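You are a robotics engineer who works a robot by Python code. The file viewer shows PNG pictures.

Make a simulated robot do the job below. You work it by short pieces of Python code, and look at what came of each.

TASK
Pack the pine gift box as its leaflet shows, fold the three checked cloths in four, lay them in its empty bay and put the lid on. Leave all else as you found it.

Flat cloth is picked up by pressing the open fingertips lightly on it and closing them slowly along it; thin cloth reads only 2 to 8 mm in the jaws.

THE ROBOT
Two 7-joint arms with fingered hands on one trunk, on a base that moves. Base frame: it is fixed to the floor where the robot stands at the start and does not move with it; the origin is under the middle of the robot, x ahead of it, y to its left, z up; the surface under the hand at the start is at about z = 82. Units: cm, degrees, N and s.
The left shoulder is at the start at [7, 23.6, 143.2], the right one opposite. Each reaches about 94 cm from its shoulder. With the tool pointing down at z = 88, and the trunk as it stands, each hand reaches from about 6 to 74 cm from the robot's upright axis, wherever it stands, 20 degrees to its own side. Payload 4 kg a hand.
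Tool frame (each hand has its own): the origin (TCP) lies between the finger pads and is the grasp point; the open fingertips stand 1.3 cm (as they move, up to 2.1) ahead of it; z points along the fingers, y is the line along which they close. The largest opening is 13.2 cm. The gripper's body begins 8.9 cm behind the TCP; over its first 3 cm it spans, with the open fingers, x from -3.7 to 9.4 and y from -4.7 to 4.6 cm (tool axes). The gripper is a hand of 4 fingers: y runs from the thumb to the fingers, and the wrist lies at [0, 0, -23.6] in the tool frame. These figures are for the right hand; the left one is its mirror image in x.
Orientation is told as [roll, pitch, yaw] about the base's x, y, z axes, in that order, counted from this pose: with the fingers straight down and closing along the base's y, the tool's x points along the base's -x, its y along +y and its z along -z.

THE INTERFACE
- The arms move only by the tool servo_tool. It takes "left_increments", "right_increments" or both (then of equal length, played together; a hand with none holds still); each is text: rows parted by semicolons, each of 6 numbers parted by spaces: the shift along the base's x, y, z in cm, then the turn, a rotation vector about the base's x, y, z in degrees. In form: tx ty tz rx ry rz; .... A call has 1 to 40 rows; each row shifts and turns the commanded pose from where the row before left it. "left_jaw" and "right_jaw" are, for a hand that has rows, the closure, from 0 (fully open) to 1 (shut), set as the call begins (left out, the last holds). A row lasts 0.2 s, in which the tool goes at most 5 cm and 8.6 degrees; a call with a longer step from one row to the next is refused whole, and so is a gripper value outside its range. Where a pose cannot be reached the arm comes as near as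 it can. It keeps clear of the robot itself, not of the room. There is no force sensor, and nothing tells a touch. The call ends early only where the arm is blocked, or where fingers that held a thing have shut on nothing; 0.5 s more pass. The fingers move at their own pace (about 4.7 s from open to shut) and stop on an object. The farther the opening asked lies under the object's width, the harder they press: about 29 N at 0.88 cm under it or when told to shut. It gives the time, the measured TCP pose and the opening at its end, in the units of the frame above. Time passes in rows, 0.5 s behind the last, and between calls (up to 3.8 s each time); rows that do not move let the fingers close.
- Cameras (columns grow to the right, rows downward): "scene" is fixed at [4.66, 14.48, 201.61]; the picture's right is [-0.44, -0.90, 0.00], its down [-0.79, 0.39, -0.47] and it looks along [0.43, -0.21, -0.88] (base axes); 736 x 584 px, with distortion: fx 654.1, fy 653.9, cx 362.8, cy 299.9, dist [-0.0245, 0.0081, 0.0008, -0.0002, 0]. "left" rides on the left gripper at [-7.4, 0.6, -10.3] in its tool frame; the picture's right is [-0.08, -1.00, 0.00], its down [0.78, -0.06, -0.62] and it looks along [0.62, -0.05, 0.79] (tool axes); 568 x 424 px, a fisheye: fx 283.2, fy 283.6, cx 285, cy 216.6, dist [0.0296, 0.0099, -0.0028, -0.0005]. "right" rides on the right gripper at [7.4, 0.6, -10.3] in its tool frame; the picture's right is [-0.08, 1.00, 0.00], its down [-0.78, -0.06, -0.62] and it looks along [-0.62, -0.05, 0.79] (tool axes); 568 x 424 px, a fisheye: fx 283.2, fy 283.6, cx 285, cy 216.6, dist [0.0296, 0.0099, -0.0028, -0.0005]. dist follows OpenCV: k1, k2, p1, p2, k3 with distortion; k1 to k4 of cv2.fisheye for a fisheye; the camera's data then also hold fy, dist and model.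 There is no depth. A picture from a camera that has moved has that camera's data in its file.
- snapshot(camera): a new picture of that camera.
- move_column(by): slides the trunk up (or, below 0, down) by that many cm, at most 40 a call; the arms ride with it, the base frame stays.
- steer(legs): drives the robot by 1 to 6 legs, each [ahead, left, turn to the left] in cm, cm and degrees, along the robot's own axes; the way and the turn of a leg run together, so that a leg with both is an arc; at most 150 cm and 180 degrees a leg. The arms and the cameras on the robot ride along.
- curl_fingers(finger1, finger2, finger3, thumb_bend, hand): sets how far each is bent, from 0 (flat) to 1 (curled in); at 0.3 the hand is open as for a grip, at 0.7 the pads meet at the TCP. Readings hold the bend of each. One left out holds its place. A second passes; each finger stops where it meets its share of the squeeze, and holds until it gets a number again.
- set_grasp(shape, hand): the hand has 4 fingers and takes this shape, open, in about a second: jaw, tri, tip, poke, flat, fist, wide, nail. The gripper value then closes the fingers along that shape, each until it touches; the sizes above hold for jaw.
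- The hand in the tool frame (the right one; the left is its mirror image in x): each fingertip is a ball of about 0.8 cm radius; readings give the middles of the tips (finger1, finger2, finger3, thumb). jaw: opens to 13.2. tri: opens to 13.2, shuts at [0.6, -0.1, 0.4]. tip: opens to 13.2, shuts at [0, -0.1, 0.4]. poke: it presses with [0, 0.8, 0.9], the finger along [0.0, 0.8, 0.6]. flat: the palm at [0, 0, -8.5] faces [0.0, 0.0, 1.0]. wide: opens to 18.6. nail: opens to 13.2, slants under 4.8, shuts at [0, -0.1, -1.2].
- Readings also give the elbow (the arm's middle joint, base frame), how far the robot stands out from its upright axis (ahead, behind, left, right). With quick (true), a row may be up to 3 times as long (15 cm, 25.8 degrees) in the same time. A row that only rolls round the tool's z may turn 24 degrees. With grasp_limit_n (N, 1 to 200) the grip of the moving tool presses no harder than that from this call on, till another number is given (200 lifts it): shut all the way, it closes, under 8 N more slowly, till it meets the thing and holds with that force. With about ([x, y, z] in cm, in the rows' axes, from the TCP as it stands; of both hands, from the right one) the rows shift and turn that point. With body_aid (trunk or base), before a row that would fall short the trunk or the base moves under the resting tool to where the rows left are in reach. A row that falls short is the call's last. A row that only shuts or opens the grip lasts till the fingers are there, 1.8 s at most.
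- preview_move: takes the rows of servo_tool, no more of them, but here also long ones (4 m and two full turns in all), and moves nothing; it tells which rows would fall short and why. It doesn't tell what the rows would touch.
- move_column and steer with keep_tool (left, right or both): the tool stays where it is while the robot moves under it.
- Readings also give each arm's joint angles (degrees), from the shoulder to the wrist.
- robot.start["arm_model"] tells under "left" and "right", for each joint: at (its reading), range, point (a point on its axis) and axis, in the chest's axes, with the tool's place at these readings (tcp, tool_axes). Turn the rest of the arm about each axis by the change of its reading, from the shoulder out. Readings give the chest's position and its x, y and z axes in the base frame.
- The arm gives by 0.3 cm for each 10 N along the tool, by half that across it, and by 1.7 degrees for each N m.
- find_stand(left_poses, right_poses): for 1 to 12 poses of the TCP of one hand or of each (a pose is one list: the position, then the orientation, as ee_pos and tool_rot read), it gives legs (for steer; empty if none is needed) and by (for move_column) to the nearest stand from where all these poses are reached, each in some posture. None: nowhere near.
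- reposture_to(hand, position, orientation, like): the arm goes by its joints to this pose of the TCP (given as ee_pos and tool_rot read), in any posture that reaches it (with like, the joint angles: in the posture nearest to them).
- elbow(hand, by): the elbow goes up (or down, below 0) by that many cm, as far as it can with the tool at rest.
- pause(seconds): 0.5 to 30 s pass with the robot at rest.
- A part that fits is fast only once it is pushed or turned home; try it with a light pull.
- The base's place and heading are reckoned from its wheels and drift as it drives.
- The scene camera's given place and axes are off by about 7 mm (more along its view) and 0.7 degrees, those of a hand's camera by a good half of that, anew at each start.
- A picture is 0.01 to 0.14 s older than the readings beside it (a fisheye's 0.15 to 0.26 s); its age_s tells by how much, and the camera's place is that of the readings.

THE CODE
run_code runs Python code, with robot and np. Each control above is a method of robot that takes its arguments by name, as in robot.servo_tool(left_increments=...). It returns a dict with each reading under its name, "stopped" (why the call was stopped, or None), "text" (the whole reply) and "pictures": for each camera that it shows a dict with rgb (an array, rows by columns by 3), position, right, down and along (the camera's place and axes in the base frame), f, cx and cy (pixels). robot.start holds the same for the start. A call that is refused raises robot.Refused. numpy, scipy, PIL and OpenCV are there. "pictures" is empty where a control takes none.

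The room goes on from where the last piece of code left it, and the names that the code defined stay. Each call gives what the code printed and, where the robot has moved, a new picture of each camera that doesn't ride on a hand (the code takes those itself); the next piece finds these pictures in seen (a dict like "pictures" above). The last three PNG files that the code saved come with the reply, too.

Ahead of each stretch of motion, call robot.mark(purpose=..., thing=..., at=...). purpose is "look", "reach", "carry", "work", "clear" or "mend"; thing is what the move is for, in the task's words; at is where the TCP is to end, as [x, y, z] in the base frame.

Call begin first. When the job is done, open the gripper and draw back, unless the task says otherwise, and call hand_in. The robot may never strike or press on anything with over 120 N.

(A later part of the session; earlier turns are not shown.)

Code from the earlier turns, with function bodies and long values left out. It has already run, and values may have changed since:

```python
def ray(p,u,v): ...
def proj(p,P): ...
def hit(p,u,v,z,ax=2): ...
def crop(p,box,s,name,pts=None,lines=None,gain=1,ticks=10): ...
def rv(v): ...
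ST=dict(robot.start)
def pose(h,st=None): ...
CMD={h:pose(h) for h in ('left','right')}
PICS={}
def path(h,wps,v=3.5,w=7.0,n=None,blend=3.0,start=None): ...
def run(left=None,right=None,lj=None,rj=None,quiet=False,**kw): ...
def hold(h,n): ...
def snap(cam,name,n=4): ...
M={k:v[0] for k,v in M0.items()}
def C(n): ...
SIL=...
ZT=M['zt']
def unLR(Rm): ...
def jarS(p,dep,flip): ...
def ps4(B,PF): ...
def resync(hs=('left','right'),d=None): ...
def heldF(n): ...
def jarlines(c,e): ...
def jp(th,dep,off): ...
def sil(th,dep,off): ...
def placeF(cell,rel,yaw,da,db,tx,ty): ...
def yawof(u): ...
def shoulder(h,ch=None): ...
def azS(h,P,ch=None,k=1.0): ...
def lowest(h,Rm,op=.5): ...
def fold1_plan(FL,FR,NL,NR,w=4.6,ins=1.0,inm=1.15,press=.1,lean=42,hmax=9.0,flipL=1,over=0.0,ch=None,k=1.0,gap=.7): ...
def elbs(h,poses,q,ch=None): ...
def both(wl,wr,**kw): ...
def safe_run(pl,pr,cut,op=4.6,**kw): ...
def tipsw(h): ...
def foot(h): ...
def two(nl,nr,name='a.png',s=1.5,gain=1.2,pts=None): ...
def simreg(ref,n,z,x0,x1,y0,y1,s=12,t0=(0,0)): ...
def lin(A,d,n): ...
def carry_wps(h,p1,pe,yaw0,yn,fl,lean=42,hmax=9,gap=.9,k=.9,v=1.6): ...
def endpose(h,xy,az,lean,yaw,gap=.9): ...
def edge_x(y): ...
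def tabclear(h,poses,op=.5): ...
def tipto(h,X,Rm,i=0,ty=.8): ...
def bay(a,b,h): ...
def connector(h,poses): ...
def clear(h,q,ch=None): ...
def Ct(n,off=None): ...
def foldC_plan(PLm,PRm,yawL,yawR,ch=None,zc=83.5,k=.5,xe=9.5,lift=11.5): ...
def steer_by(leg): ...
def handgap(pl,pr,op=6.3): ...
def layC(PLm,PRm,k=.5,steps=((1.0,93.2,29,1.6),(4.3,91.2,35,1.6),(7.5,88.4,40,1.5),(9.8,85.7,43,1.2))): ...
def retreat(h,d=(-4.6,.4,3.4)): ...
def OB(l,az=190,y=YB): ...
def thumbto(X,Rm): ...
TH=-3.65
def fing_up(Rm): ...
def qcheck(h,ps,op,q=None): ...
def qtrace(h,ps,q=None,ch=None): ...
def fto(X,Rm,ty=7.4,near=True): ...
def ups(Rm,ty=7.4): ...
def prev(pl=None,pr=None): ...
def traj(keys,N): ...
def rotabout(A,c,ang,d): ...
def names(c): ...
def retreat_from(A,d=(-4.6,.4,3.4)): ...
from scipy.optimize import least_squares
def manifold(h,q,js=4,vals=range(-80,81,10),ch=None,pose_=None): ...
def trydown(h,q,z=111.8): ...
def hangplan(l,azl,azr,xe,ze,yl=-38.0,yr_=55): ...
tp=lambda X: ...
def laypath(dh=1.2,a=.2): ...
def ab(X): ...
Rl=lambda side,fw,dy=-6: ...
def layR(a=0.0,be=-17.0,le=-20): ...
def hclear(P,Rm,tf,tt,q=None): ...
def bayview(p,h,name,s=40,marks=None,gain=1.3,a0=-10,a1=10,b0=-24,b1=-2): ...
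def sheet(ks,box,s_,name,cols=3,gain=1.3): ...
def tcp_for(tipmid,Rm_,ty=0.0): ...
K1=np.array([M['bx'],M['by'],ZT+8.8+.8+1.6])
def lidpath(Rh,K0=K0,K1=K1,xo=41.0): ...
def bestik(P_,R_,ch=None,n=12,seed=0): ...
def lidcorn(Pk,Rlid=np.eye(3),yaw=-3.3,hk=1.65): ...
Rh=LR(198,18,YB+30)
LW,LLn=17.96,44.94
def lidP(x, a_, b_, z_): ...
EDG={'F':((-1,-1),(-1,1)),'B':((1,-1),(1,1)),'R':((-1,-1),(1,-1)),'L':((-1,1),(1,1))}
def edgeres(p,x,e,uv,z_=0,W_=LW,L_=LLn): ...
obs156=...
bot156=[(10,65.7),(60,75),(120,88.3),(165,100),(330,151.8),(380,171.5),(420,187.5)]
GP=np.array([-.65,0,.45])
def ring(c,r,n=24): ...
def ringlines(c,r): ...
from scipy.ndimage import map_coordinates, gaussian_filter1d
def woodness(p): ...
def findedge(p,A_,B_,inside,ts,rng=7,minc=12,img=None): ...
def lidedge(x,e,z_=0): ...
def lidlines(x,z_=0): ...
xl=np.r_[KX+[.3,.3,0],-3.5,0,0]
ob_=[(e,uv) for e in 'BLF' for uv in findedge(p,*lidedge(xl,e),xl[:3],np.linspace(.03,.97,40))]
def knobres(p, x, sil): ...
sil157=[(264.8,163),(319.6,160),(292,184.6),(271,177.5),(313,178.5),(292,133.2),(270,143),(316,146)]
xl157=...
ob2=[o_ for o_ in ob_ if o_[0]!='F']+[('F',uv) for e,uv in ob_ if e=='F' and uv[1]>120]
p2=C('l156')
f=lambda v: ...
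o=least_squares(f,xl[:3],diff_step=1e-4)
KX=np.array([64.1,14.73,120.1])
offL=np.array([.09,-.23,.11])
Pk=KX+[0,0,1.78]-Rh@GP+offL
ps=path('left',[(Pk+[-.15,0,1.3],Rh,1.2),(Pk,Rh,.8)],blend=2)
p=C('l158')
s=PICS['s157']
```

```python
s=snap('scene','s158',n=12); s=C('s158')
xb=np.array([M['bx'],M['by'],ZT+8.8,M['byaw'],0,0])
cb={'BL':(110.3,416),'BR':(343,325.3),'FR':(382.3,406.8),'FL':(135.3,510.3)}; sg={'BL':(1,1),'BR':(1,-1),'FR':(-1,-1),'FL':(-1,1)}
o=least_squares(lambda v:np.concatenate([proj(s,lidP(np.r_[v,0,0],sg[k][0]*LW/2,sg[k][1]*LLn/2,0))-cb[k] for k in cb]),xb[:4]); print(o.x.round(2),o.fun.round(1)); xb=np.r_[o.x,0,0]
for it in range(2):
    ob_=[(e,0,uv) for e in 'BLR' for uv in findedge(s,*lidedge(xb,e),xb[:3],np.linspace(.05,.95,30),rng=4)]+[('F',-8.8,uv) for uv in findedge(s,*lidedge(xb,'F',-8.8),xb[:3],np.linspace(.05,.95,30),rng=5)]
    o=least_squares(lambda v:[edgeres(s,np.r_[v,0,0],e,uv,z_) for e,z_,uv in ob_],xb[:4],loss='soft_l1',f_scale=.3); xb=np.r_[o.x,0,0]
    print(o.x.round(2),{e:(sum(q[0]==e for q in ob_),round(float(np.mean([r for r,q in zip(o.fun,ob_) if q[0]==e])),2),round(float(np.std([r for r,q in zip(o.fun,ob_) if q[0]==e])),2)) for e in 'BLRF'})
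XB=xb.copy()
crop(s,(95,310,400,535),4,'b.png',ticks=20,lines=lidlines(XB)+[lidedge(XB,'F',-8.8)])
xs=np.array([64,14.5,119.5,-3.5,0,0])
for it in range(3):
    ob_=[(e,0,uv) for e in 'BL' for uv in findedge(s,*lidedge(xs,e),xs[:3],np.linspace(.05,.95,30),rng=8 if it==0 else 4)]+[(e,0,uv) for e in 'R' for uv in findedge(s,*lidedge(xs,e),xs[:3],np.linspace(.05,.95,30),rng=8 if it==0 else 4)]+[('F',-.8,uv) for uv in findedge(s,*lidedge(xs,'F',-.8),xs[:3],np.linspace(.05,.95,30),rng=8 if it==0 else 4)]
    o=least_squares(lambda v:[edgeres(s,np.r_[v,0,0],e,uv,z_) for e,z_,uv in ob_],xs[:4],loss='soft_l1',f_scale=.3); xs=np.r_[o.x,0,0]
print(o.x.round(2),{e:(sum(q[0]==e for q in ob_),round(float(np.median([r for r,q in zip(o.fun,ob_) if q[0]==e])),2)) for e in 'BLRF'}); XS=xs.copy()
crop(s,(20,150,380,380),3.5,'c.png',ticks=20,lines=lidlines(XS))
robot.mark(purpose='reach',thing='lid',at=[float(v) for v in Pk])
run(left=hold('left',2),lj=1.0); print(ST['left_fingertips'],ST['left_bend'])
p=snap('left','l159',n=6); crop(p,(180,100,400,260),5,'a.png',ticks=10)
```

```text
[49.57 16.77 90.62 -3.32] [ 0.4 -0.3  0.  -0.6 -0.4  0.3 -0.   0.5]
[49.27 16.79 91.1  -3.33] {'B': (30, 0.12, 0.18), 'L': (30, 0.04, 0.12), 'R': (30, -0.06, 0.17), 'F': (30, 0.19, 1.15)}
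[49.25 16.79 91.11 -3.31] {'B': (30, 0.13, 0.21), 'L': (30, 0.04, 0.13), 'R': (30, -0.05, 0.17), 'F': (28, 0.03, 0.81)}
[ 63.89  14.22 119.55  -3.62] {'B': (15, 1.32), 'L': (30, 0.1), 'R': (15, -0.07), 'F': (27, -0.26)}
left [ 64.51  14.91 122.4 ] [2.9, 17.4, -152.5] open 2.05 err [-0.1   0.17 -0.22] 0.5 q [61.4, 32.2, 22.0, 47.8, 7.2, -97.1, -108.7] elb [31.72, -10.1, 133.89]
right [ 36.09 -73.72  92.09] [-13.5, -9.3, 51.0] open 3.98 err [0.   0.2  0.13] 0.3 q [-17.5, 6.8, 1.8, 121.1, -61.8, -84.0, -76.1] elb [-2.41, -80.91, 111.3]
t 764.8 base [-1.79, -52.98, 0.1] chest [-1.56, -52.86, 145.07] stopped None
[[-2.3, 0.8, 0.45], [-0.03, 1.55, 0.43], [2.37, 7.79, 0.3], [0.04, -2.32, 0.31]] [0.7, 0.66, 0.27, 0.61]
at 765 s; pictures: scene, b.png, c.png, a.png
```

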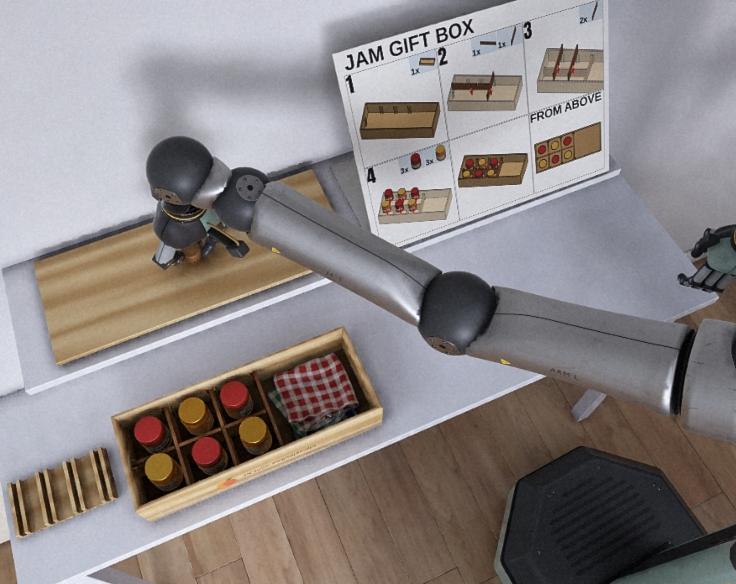

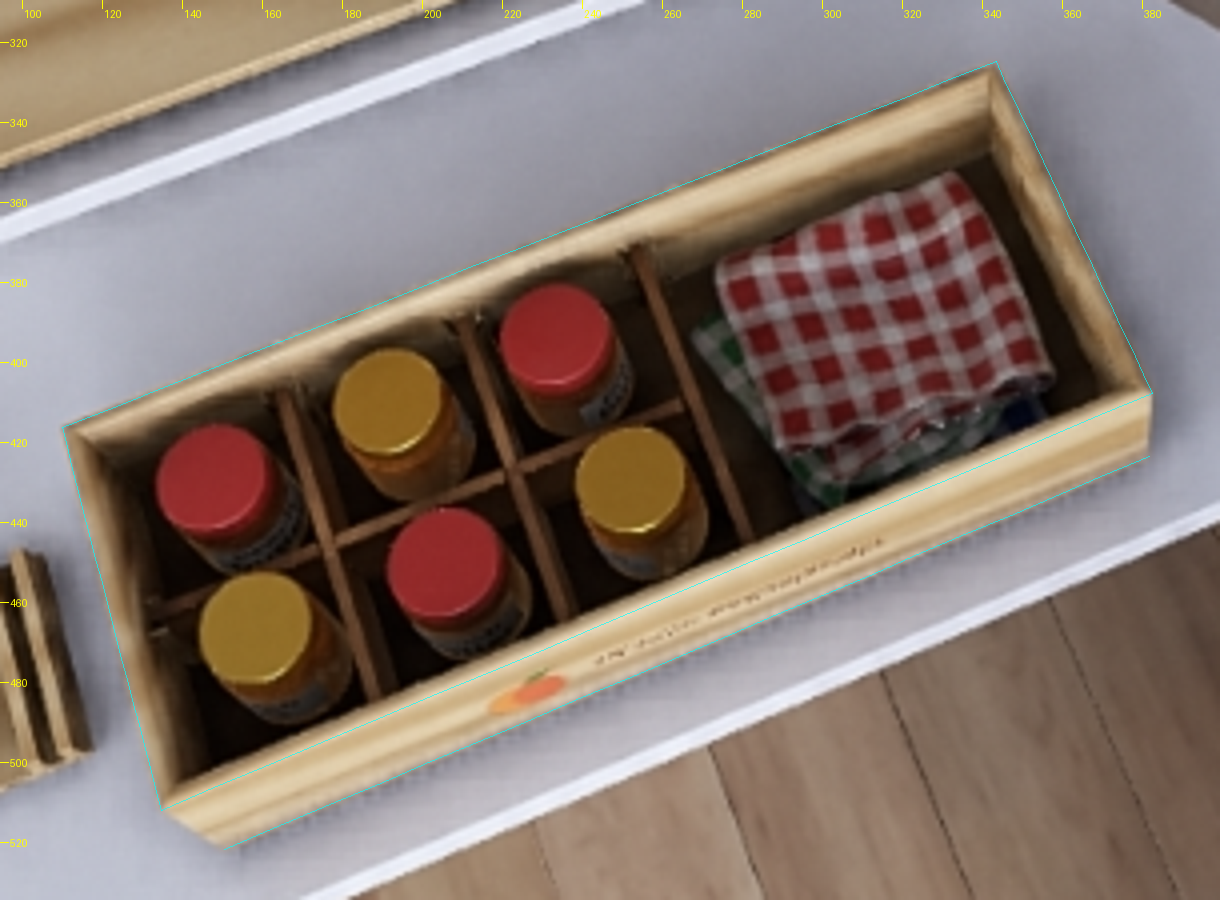

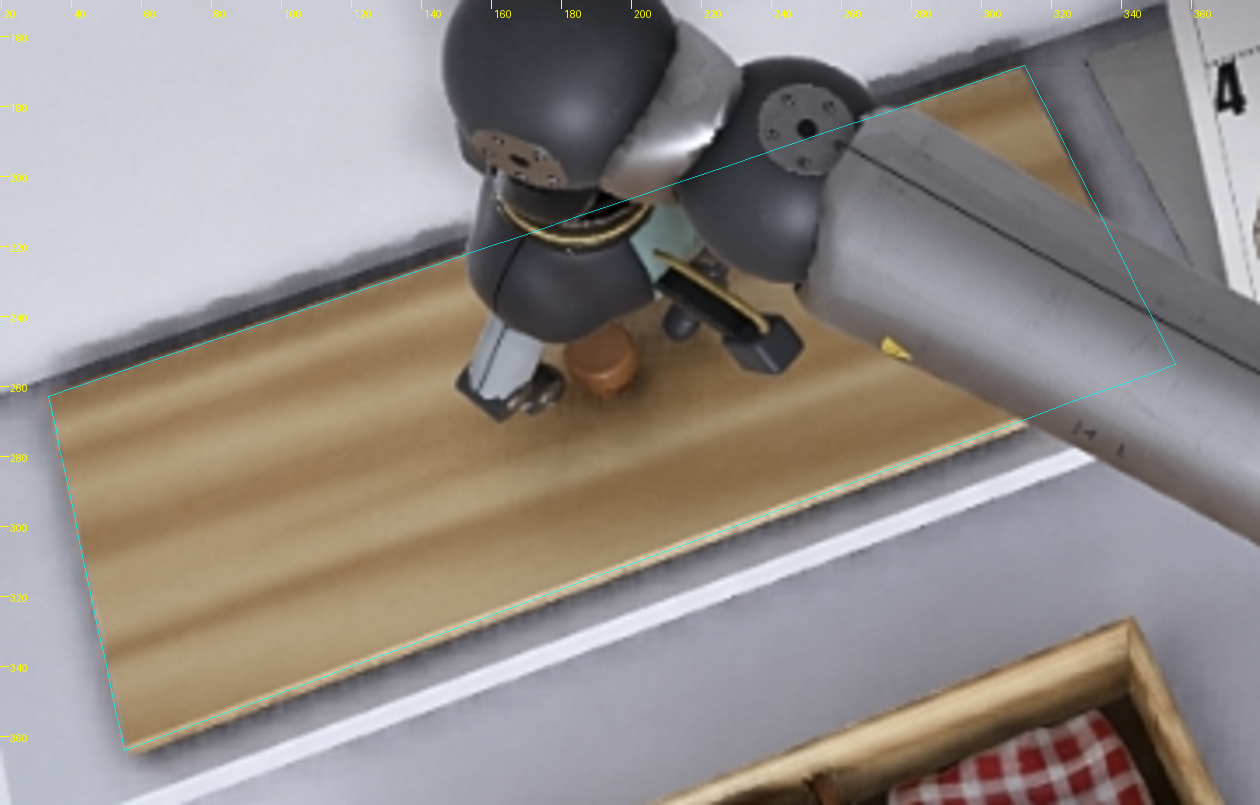

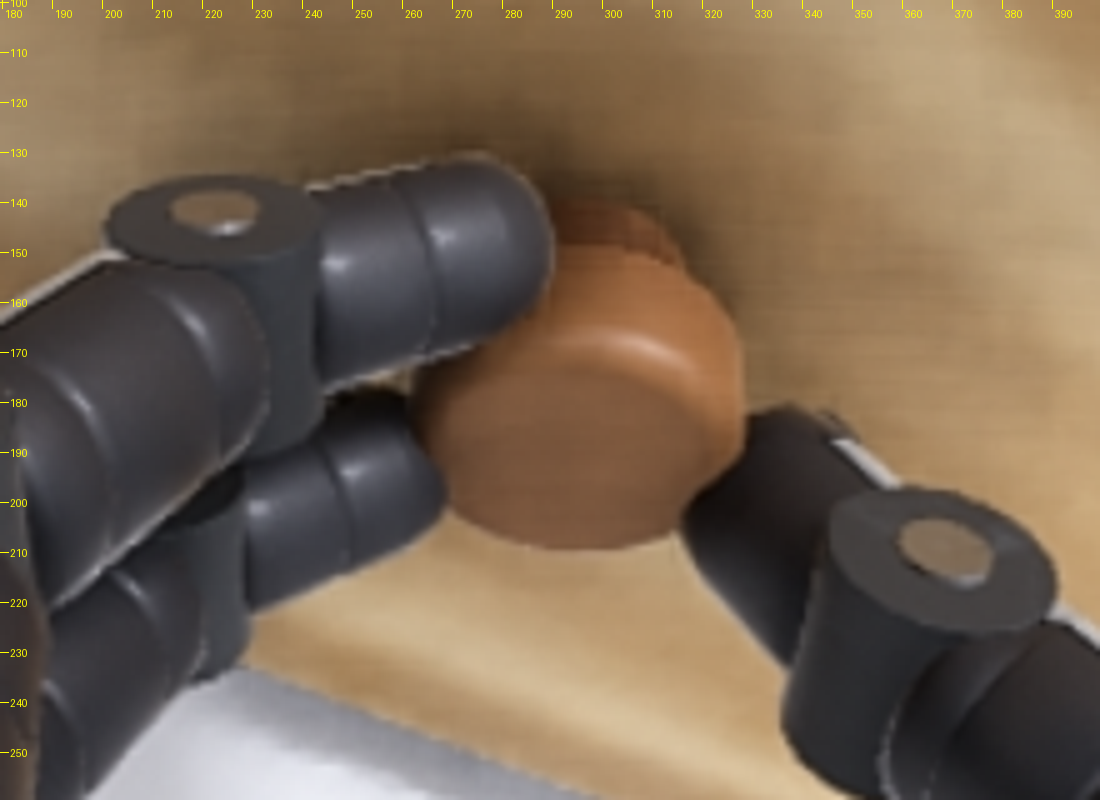

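```python
P0_,R0_=CMD['left']; PICK=pose('left')
robot.mark(purpose='carry',thing='lid',at=[float(v) for v in K1])
run(left=path('left',[(P0_+[-.3,0,2.2],R0_,.8)],blend=2)); print(ST['left_fingertips'],ST['left_bend'])
p=snap('left','l160',n=6); s=snap('scene','s160',n=8)
def fitlid_hand(name,x0,edges='BLF',show_=None):
    p=C(name); x=np.array(x0,float)
    for it,rng in enumerate((12,6,4)):
        ob_=[(e,uv) for e in edges for uv in findedge(p,*lidedge(x,e),x[:3],np.linspace(.03,.97,50),rng=rng)]
        ob_=[(e,uv) for e,uv in ob_ if not(e=='B' and 95<uv[0]<232) and not (e in 'BL' and 365<uv[0]<475 and uv[1]>200)]
        o=least_squares(lambda v:[edgeres(p,v,e,uv,-.4*(e=='F')) for e,uv in ob_]+[2*r for r in knobres(p,v,SIL)],x,loss='soft_l1',f_scale=.5,diff_step=1e-4,x_scale=.1); x=o.x
    if show_: crop(p,(0,0,568,424),2.2,show_,ticks=20,lines=lidlines(x))
    return x,{e:sum(q[0]==e for q in ob_) for e in edges},round(float(np.median(np.abs(o.fun))),2)
crop(p,(240,120,350,230),9,'a.png',ticks=10)
crop(C('l160'),(0,0,568,424),2.2,'b.png',ticks=20,lines=lidlines(np.r_[np.array([64.12,14.73,120.14])+pose('left')[0]-PICK[0],-4.5,-.64,-.46]))
crop(C('s160'),(20,130,380,380),3.5,'c.png',ticks=20,lines=lidlines(XS+np.r_[pose('left')[0]-PICK[0],0,0,0]))
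```

```text
left [ 64.27  14.94 124.72] [2.8, 17.5, -152.5] open 1.98 err [-0.04  0.2  -0.1 ] 0.5 q [62.9, 32.9, 20.9, 48.7, 6.8, -99.4, -108.2] elb [31.78, -9.81, 134.69]
right [ 36.09 -73.72  92.09] [-13.5, -9.3, 51.0] open 3.98 err [0.   0.2  0.13] 0.3 q [-17.5, 6.8, 1.8, 121.1, -61.9, -84.0, -76.1] elb [-2.41, -80.91, 111.3]
t 766.0 base [-1.79, -52.98, 0.1] chest [-1.54, -52.87, 145.07] stopped None
[[-2.3, 0.8, 0.45], [-0.04, 1.65, 0.51], [2.37, 7.79, 0.3], [-0.03, -2.11, 0.23]] [0.7, 0.65, 0.27, 0.62]
at 766 s; pictures: scene, a.png, b.png, c.png
```

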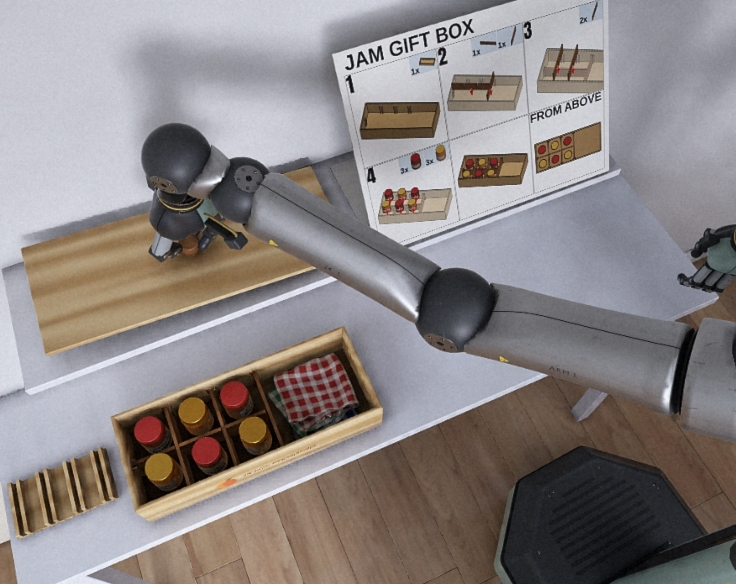

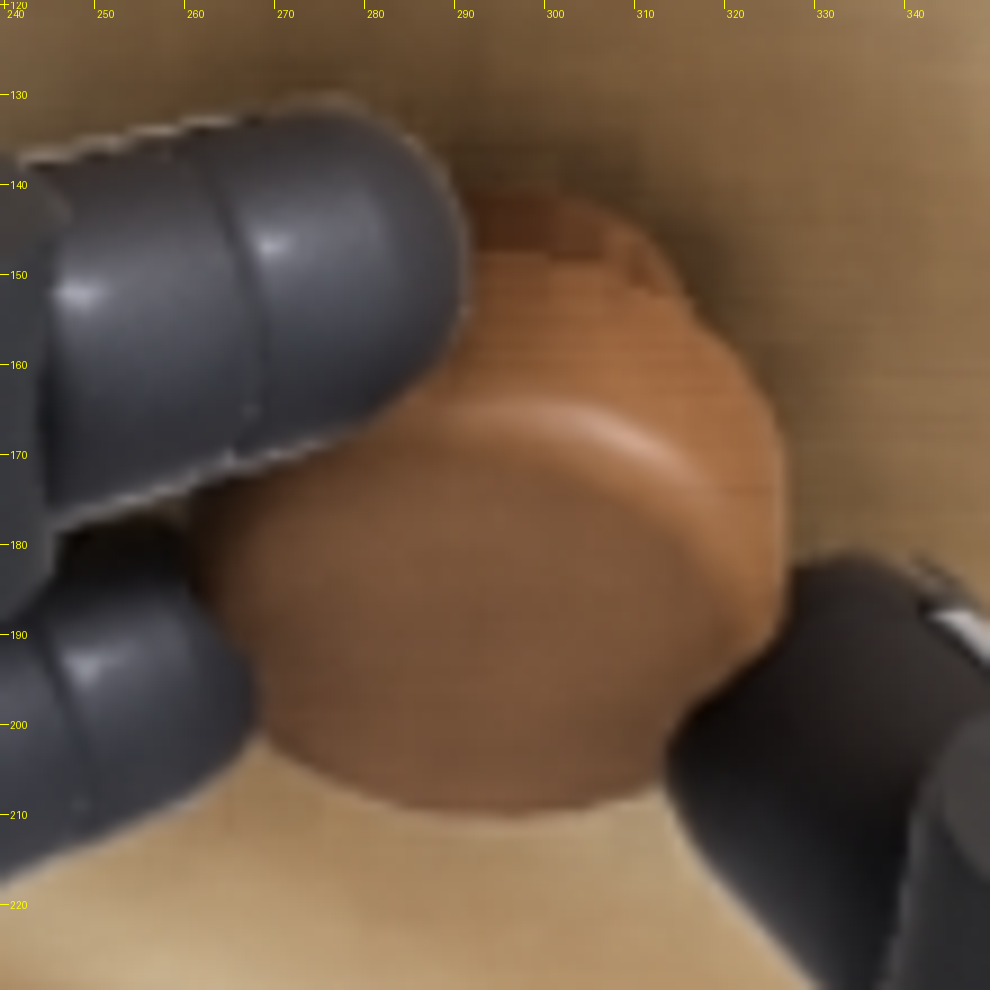

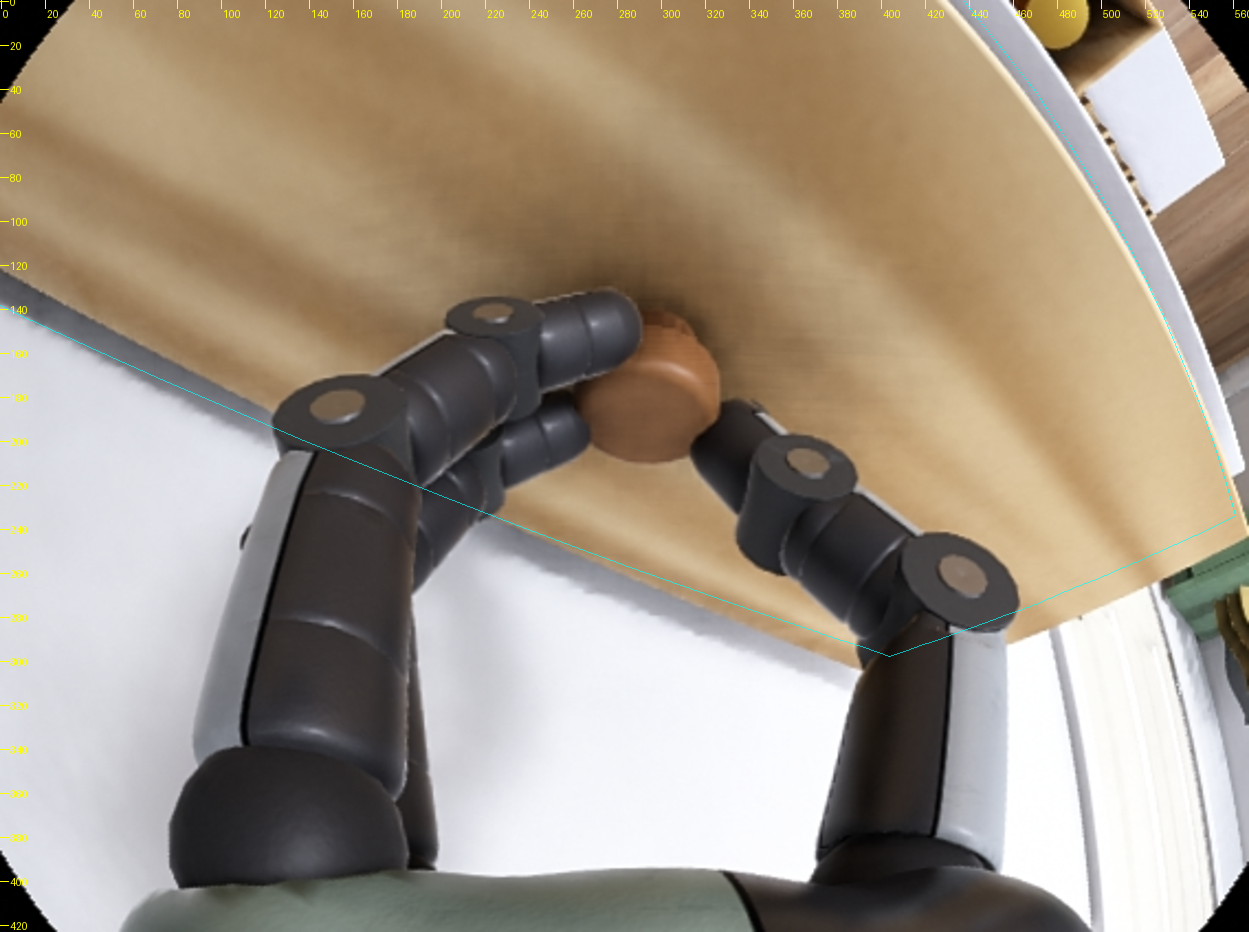

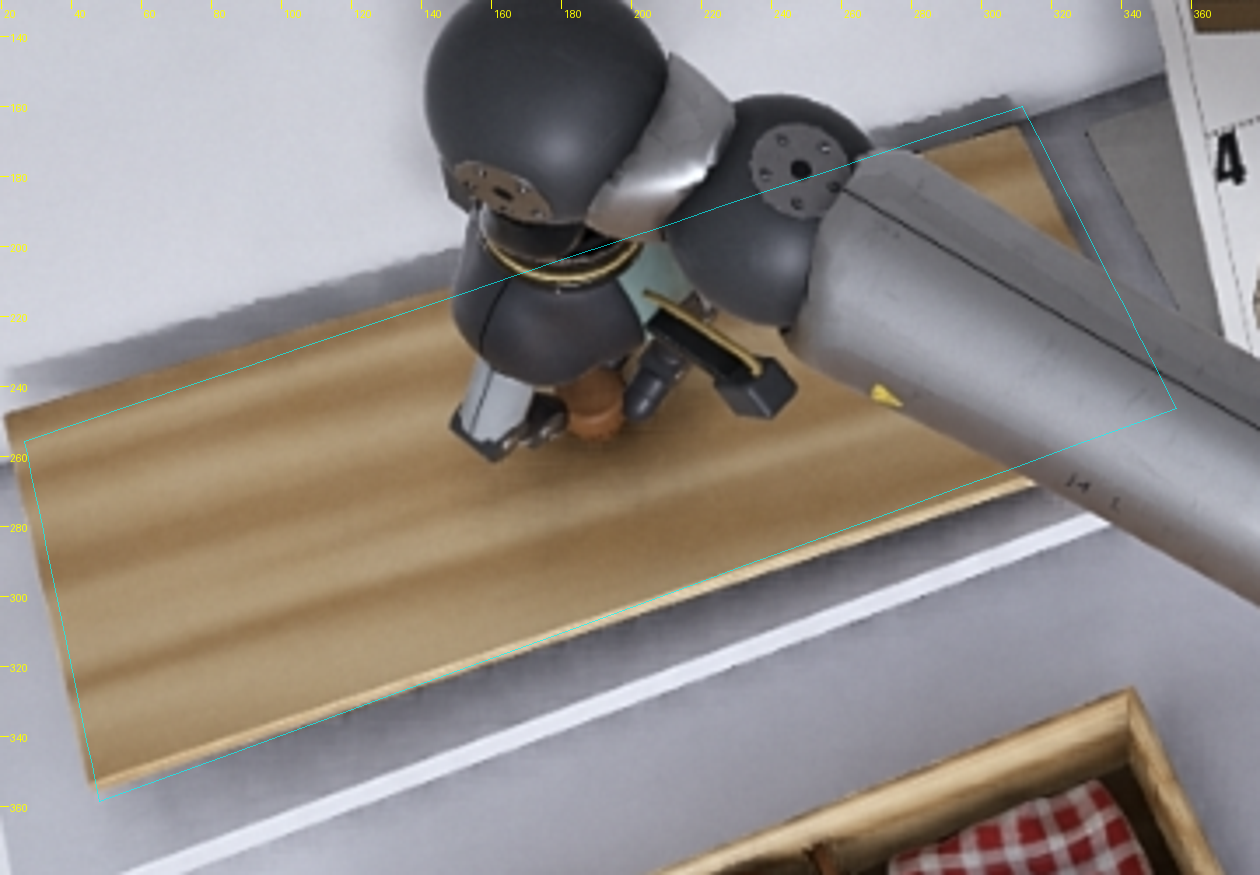

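```python
def fitlid(names,x0,show_=None,rngs=(14,6,4),wz=0):
    """joint fit is not used: each camera on its own"""
    p=C(names); x=np.array(x0,float); hand=p['cam']=='left'
    for rng in rngs:
        ob_=[]
        for e in ('BLF' if hand else 'BLRF'):
            z_=(-.4 if hand else -.8)*(e=='F')
            ob_+=[(e,z_,uv) for uv in findedge(p,*lidedge(x,e,z_),x[:3],np.linspace(.03,.97,50),rng=rng)]
        if hand: ob_=[q for q in ob_ if not(q[0]=='B' and 110<q[2][0]<235) and not (q[0] in 'BL' and 380<q[2][0]<465 and q[2][1]>230)]
        f=lambda v:[edgeres(p,v,e,uv,z_) for e,z_,uv in ob_]+([2*r for r in knobres(p,v,SIL)] if hand else [wz*(v[2]-x0[2]),.02*v[4],.02*v[5]])
        o=least_squares(f,x,loss='soft_l1',f_scale=.4,diff_step=1e-4,x_scale=.1); x=o.x
    if show_: crop(p,show_[1],show_[2],show_[0],ticks=20,lines=lidlines(x),pts=None)
    return x,{e:(sum(q[0]==e for q in ob_),round(float(np.median([abs(r) for r,q in zip(o.fun,ob_) if q[0]==e] or [0])),2)) for e in 'BLRF'}
SIL=[(326.7,178),(295,210.4),(276,206),(311,208.2),(300,148.3),(322,161),(260.3,180)]
x0=np.r_[np.array([64.12,14.73,120.14])+pose('left')[0]-PICK[0],-4.5,3,-.46]
xh,inf=fitlid('l160',x0,('a.png',(0,0,568,424),2.2)); print(xh.round(2),inf)
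xs_,inf=fitlid('s160',XS+np.r_[pose('left')[0]-PICK[0],0,4,0],('b.png',(10,130,380,380),3.4),rngs=(6,4,3),wz=1); print(xs_.round(2),inf)
```

```text
[ 63.94  14.88 122.19  -3.9    3.33  -2.4 ] {'B': (29, 0.02), 'L': (30, 0.2), 'R': (0, 0.0), 'F': (25, 0.21)}
[ 63.97  14.27 121.49  -3.31   4.42  -3.19] {'B': (27, 0.2), 'L': (50, 0.01), 'R': (21, 0.24), 'F': (44, 0.23)}
at 766 s; pictures: a.png, b.png
```

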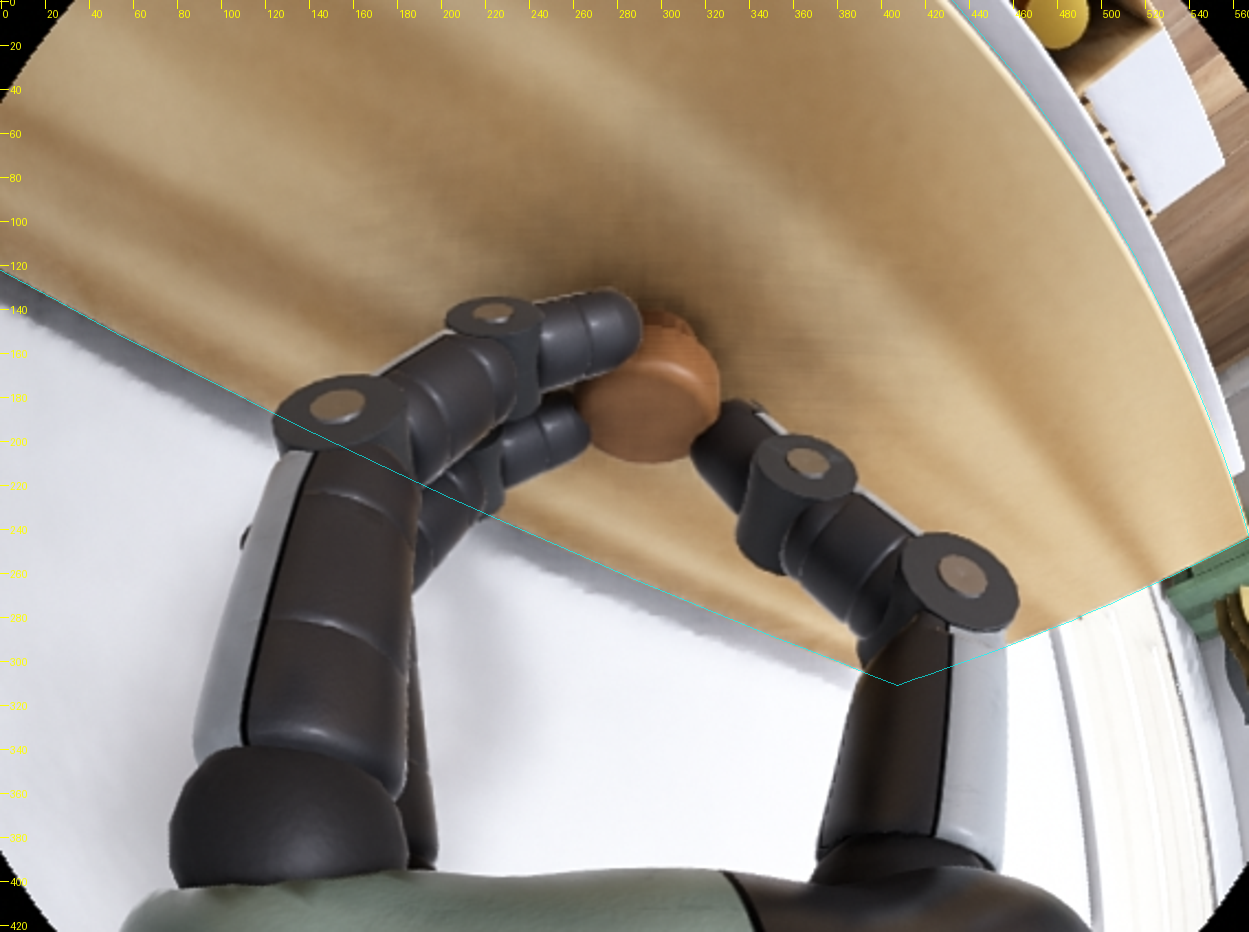

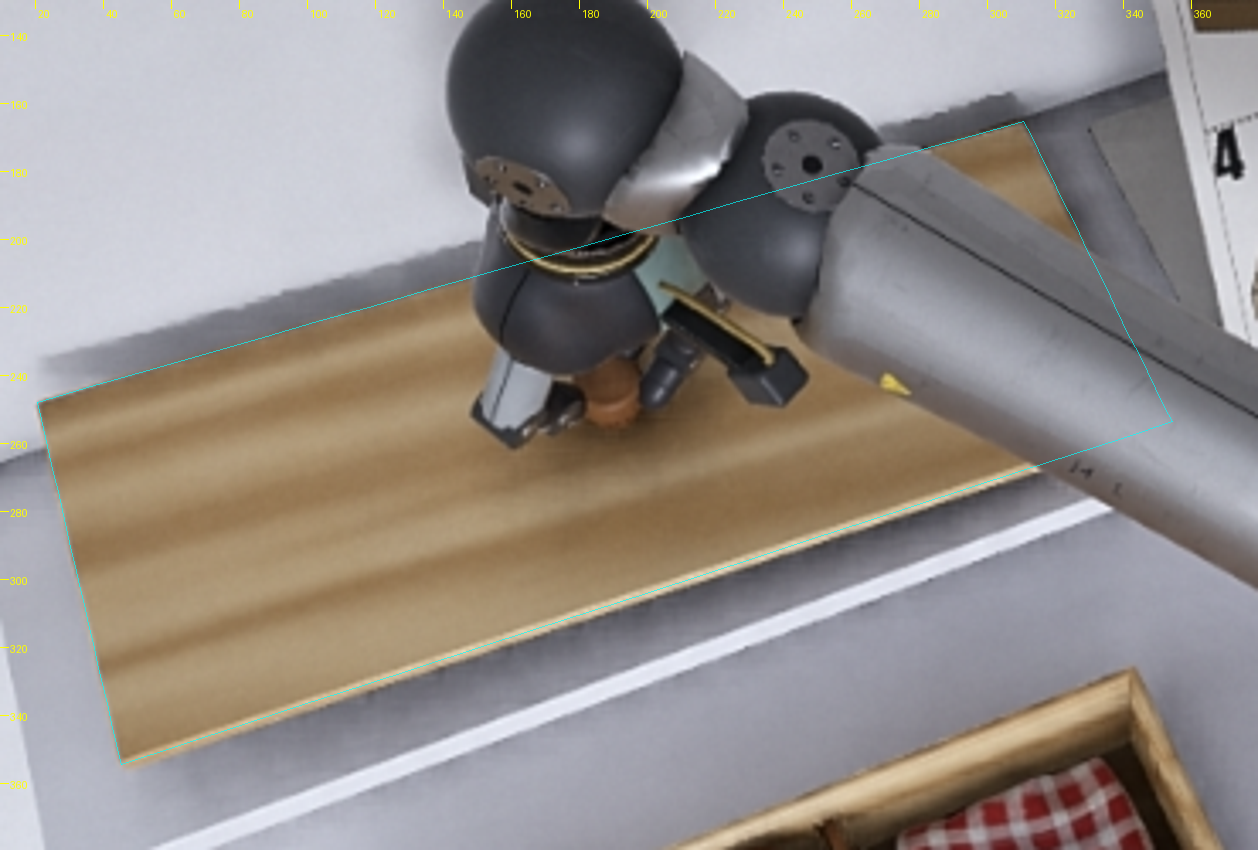

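```python
P0_,R0_=CMD['left']; Kc=P0_+R0_@GP; Rr_=rv([-4.5,2.8,0])
Pn=Kc+Rr_@(P0_-Kc)+[-.3,0,.5]; Rn=Rr_@R0_
ps=path('left',[(Pn,Rn)],w=2.5,blend=2); print(qtrace('left',ps)[1])
assert qtrace('left',ps)[1]['lim']>5
run(left=ps); print(ST['left_fingertips'],ST['left_bend'])
p=snap('left','l161',n=4); s=snap('scene','s161',n=6)
x0=np.r_[xh[:3]+[-.3,0,.5],-3.9,0,0]
xh,inf=fitlid('l161',x0,('a.png',(0,0,568,424),2.2),rngs=(20,8,4)); print(xh.round(2),inf)
xs_,inf=fitlid('s161',np.r_[xs_[:3]+[-.3,0,.5],-3.3,xh[4]+.7,xh[5]],('b.png',(10,130,380,380),3.4),rngs=(6,4,3),wz=1); print(xs_.round(2),inf)
```

```text
{'q2min': 33, 'lim': 16, 'shelf': 10.8, 'ik': np.float64(0.0), 'end': [70, 35, 19, 37, 6, -99, -108]}
left [ 64.08  14.98 125.19] [5.6, 12.8, -151.8] open 1.96 err [ 0.04  0.19 -0.08] 0.5 q [70.2, 35.0, 19.1, 37.7, 5.6, -99.9, -107.3] elb [32.3, -8.8, 138.41]
right [ 36.09 -73.73  92.09] [-13.5, -9.3, 51.0] open 3.98 err [0.   0.19 0.13] 0.3 q [-17.6, 6.8, 1.8, 121.1, -61.9, -83.9, -76.1] elb [-2.41, -80.91, 111.3]
t 767.3 base [-1.79, -52.98, 0.1] chest [-1.54, -52.87, 145.07] stopped None
[[-2.3, 0.8, 0.45], [-0.04, 1.65, 0.51], [2.37, 7.79, 0.3], [-0.03, -2.11, 0.23]] [0.7, 0.65, 0.27, 0.62]
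[ 63.7   14.8  122.61  -3.46  -0.16  -0.09] {'B': (30, 0.03), 'L': (30, 0.48), 'R': (0, 0.0), 'F': (23, 0.18)}
[ 63.6   14.11 122.07  -3.09   0.77  -0.3 ] {'B': (25, 0.03), 'L': (50, 0.01), 'R': (26, 0.01), 'F': (44, 0.02)}
at 767 s; pictures: scene, a.png, b.png
```

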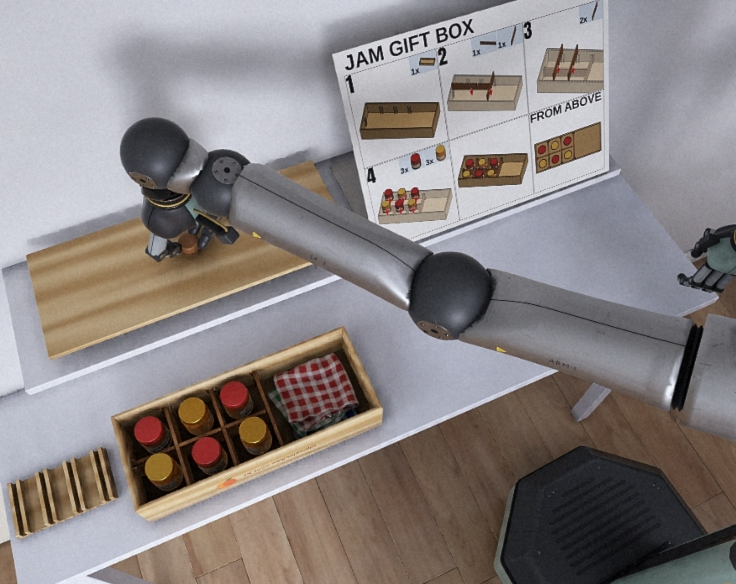

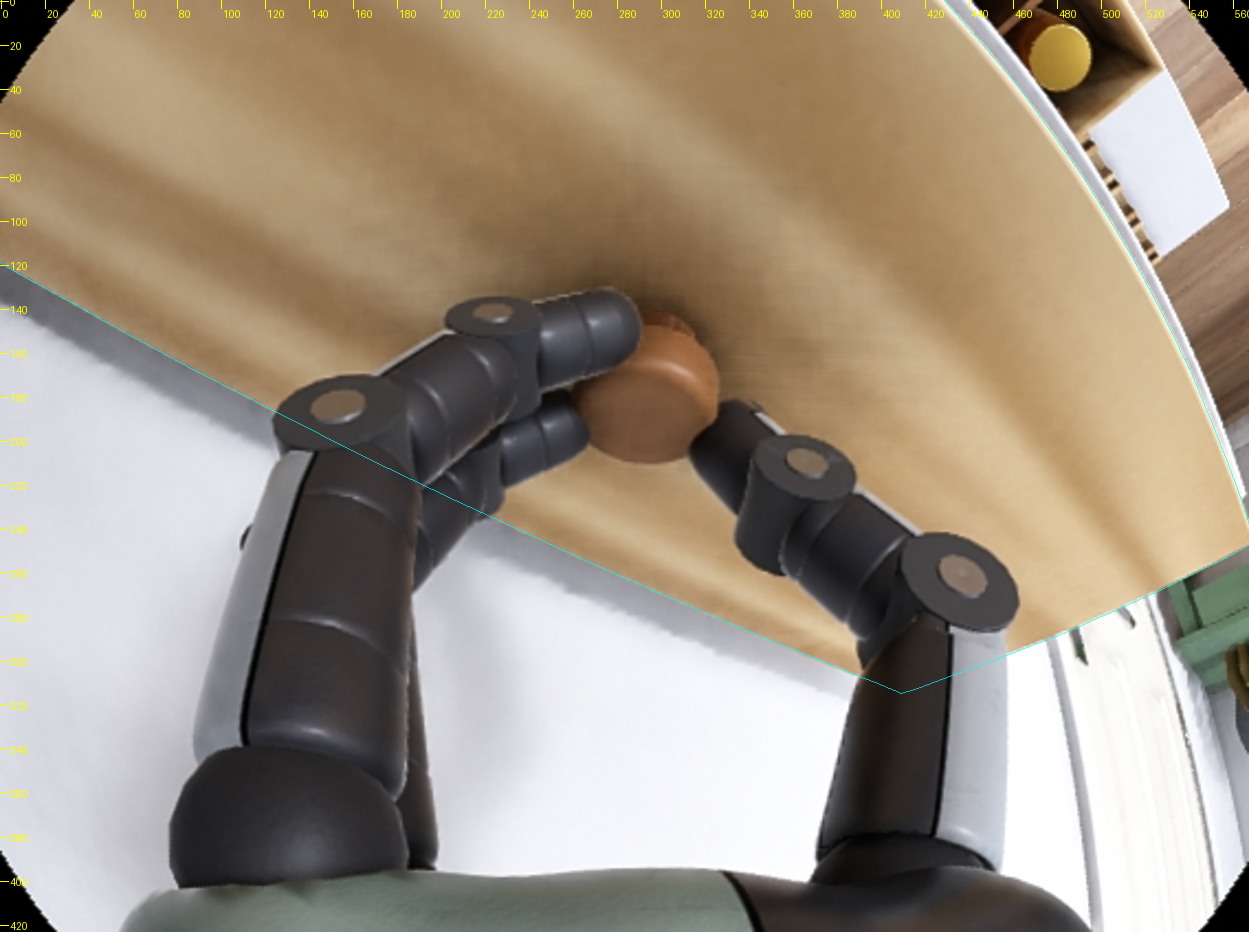

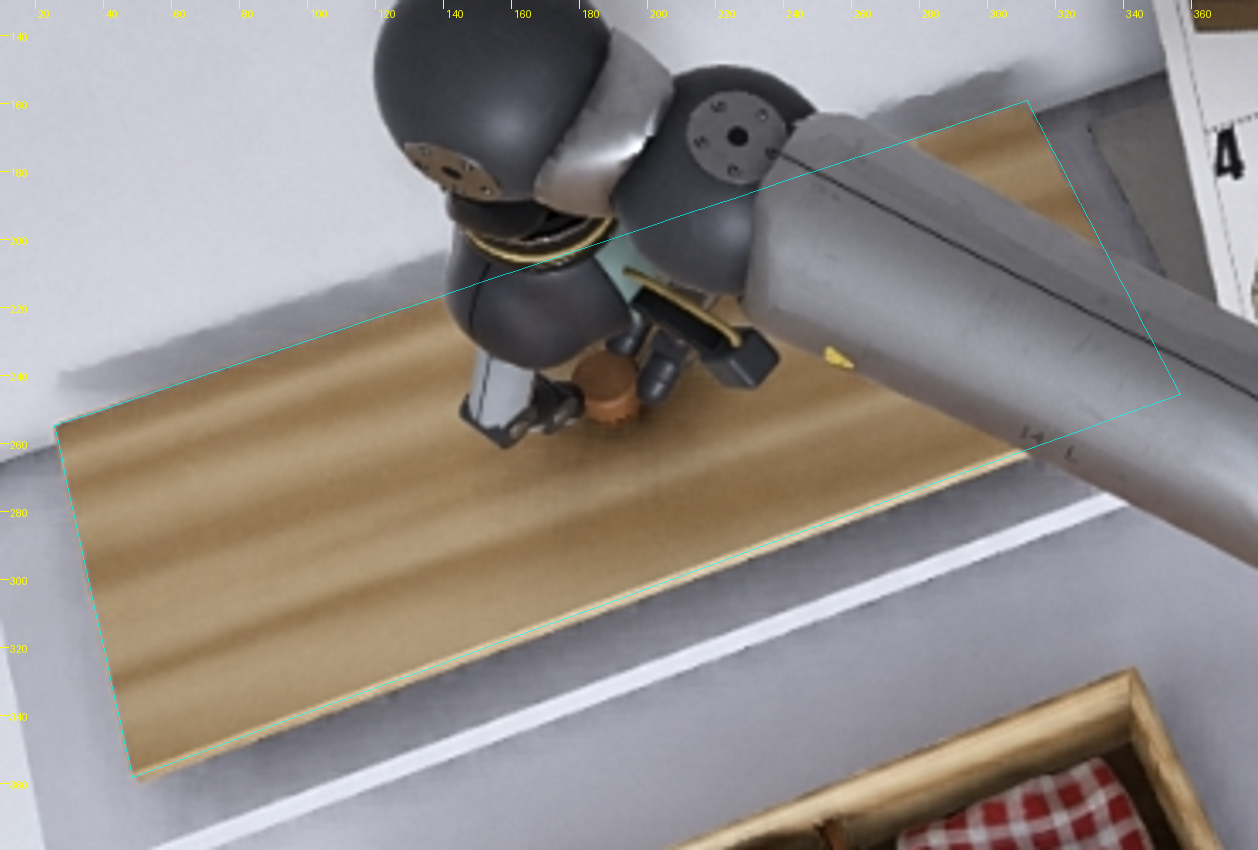

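```python
s=C('s161')
for uv in ((100,361.5),(200,327),(300,292)):
    print([hit(s,*uv,z_).round(1).tolist() for z_ in (117.5,118)])
crop(s,(60,270,340,390),4.5,'a.png',ticks=20,lines=[([55.2,42.4,z_],np.array([55.2,42.4,z_])+rv([0,0,TH])@[0,-70,0]) for z_ in (115.3,118)])
Pm,Rm_=pose('left'); Pc,Rc=CMD['left']
OFFC=Pc-xs_[:3]    # commanded TCP relative to the lid's top centre as the scene camera sees it
Rlev=rv([-.7,.3,-.2]); Rc2=Rlev@Rc; OFF2=Rlev@OFFC
def tcpfor(c): return np.array(c)+OFF2
SEAT=XB[:3]+[0,0,.8]; print(OFFC,tcpfor(SEAT))
q0=np.array(ST['left_joint angles'],float)
for ym,tl in ((30,0),(33,0),(28,6),(25,10)):
    Rt=rv([0,-tl,0])@Rc2
    car=[(tcpfor([53,(14.4+ym)/2+1,122.2]),rv([0,-tl*.5,0])@Rc2,3),(tcpfor([42.3,ym,121.3-tl*.15]),Rt,3),(tcpfor([42.3,ym-3,110]),Rt,3),(tcpfor(SEAT+[-2,2,8]),Rc2,3),(tcpfor(SEAT+[0,0,3]),Rc2,2)]
    ps=path('left',car); q_,inf=qtrace('left',ps); print(ym,tl,len(ps),inf)
    ps2=path('left',[(tcpfor(SEAT),Rc2,1)],start=ps[-1]); q2_,inf2=qtrace('left',ps2,q_); print('    ',clear('left',q_),clear('left',q2_),inf2)
```

```text
[[55.1, 32.0, 117.5], [54.8, 31.9, 118.0]]
[[53.7, 17.4, 117.5], [53.4, 17.4, 118.0]]
[[52.4, 2.2, 117.5], [52.1, 2.2, 118.0]]
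[0.44 0.67 3.2 ] [49.71 17.5  95.1 ]
30 0 24 {'q2min': 26, 'lim': 9, 'shelf': 2.3, 'ik': np.float64(0.0), 'end': [34, 26, 51, 55, 4, -87, -122]}
     (np.float64(2.5), 'block') (np.float64(5.0), 'block') {'q2min': 26, 'lim': 29, 'shelf': 2.6, 'ik': np.float64(0.0), 'end': [34, 26, 52, 50, 3, -82, -122]}
33 0 25 {'q2min': 26, 'lim': 14, 'shelf': 2.3, 'ik': np.float64(0.0), 'end': [33, 26, 51, 55, 2, -87, -121]}
     (np.float64(2.5), 'block') (np.float64(5.0), 'block') {'q2min': 26, 'lim': 28, 'shelf': 2.6, 'ik': np.float64(0.0), 'end': [33, 26, 52, 50, 2, -82, -121]}
28 6 23 {'q2min': 26, 'lim': 6, 'shelf': 2.3, 'ik': np.float64(0.0), 'end': [34, 26, 51, 55, 4, -87, -122]}
     (np.float64(2.5), 'block') (np.float64(5.0), 'block') {'q2min': 26, 'lim': 29, 'shelf': 2.6, 'ik': np.float64(0.0), 'end': [34, 26, 52, 50, 4, -82, -122]}
25 10 22 {'q2min': 26, 'lim': 3, 'shelf': 2.3, 'ik': np.float64(0.0), 'end': [34, 26, 51, 55, 4, -87, -123]}
     (np.float64(2.5), 'block') (np.float64(5.0), 'block') {'q2min': 26, 'lim': 29, 'shelf': 2.6, 'ik': np.float64(0.0), 'end': [34, 26, 52, 50, 4, -82, -123]}
at 767 s; pictures: a.png
```

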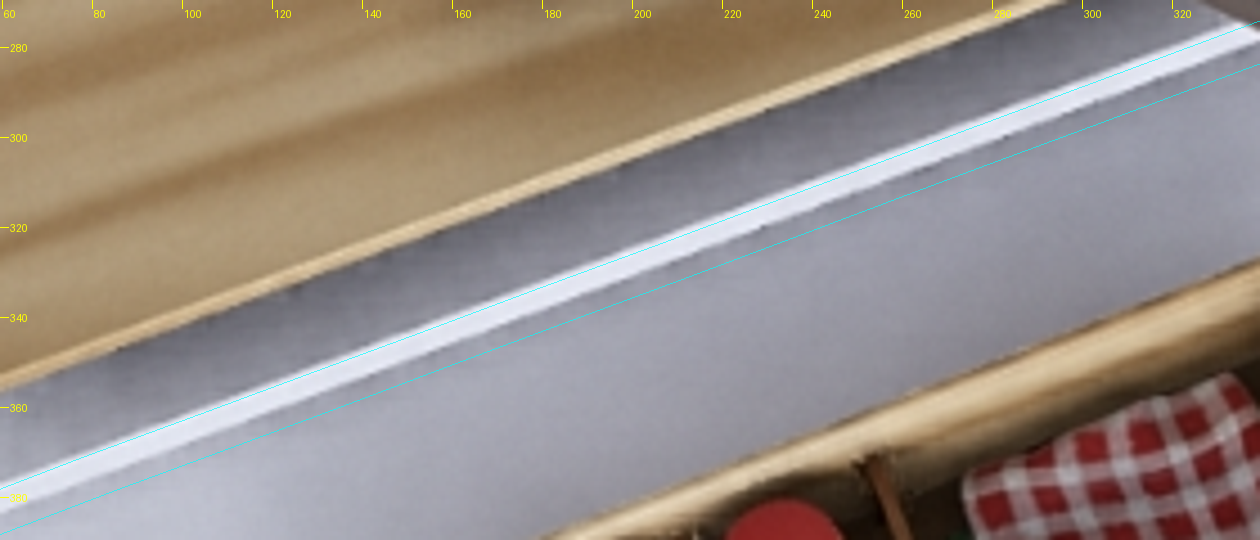

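```python
def shelfd2(P_):
    q=rv([0,0,-TH])@(np.array(P_)-[55.2,42.4,0]); lo=np.array([0,-97.5,115.8]); hi=np.array([22,0,118.1])
    return np.linalg.norm(np.maximum(0,np.maximum(lo-q,q-hi)))
def lidpts(c): return [c+rv([0,0,-3.3])@[a_,b_,z_] for a_ in np.linspace(-9,9,7) for b_ in (-22.5,0,22.5) for z_ in (0,-1.55)]
ym=32
car=[(tcpfor([53,24.5,122.3]),Rc2,2.6),(tcpfor([42.0,ym,122]),Rc2,2.6),(tcpfor([42.0,ym-3,111]),Rc2,2.8),(tcpfor(SEAT+[-4.5,3,6.5]),Rc2,2.8),(tcpfor(SEAT+[0,0,2.9]),Rc2,1.8)]
ps=path('left',car); q_,inf=qtrace('left',ps); print(len(ps),inf,clear('left',q_))
dmin=min(shelfd2(x_) for P_,R_ in ps for x_ in lidpts(P_-OFF2)); print(dmin)
t_=prev(ps); print(t_)
assert dmin>2 and inf['lim']>9 and 'every row' in t_
robot.mark(purpose='carry',thing='lid',at=[float(v) for v in tcpfor(SEAT)])
run(left=ps); print(ST['left_fingertips'],ST['left_bend'])
p=snap('left','l162',n=4); s=snap('scene','s162',n=8)
xh,inf=fitlid('l162',np.r_[xh[:3]+pose('left')[0]-Pm,-3.6,-.5,0],('a.png',(0,0,568,424),2.2),rngs=(20,8,4)); print(xh.round(2),inf)
xs2,inf=fitlid('s162',np.r_[SEAT+[0,0,2.9],-3.3,xh[4]+.7,xh[5]],('b.png',(80,290,410,540),3.8),rngs=(6,4,3),wz=1); print(xs2.round(2),inf,'seat',SEAT)
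```

```text
28 {'q2min': 26, 'lim': 13, 'shelf': 2.6, 'ik': np.float64(0.0), 'end': [34, 26, 51, 55, 3, -87, -121]} (np.float64(2.6), 'block')
2.441537477372023
every row is in reach
left [49.65 17.65 97.92] [6.0, 12.1, -152.0] open 1.89 err [-0.06  0.15 -0.08] 0.6 q [33.7, 25.7, 50.1, 55.5, 7.9, -87.2, -125.2] elb [23.5, -12.4, 121.01]
right [ 36.08 -73.71  92.09] [-13.5, -9.3, 51.0] open 3.98 err [-0.01  0.21  0.13] 0.3 q [-17.5, 6.7, 1.8, 121.0, -61.9, -84.0, -76.1] elb [-2.4, -80.81, 111.28]
t 773.4 base [-1.79, -52.98, 0.1] chest [-1.62, -52.88, 145.06] stopped None
[[-2.24, 0.85, 0.5], [-0.04, 1.65, 0.51], [2.37, 7.79, 0.3], [-0.03, -2.11, 0.23]] [0.7, 0.66, 0.27, 0.62]
[49.35 17.49 95.28 -3.3   0.34 -1.44] {'B': (30, 0.23), 'L': (31, 0.51), 'R': (0, 0.0), 'F': (23, 0.02)}
[49.26 16.89 95.2  -3.06  0.76  1.62] {'B': (37, 0.02), 'L': (50, 0.21), 'R': (25, 0.04), 'F': (0, 0.0)} seat [49.25 16.79 91.91]
at 773 s; pictures: scene, a.png, b.png
```

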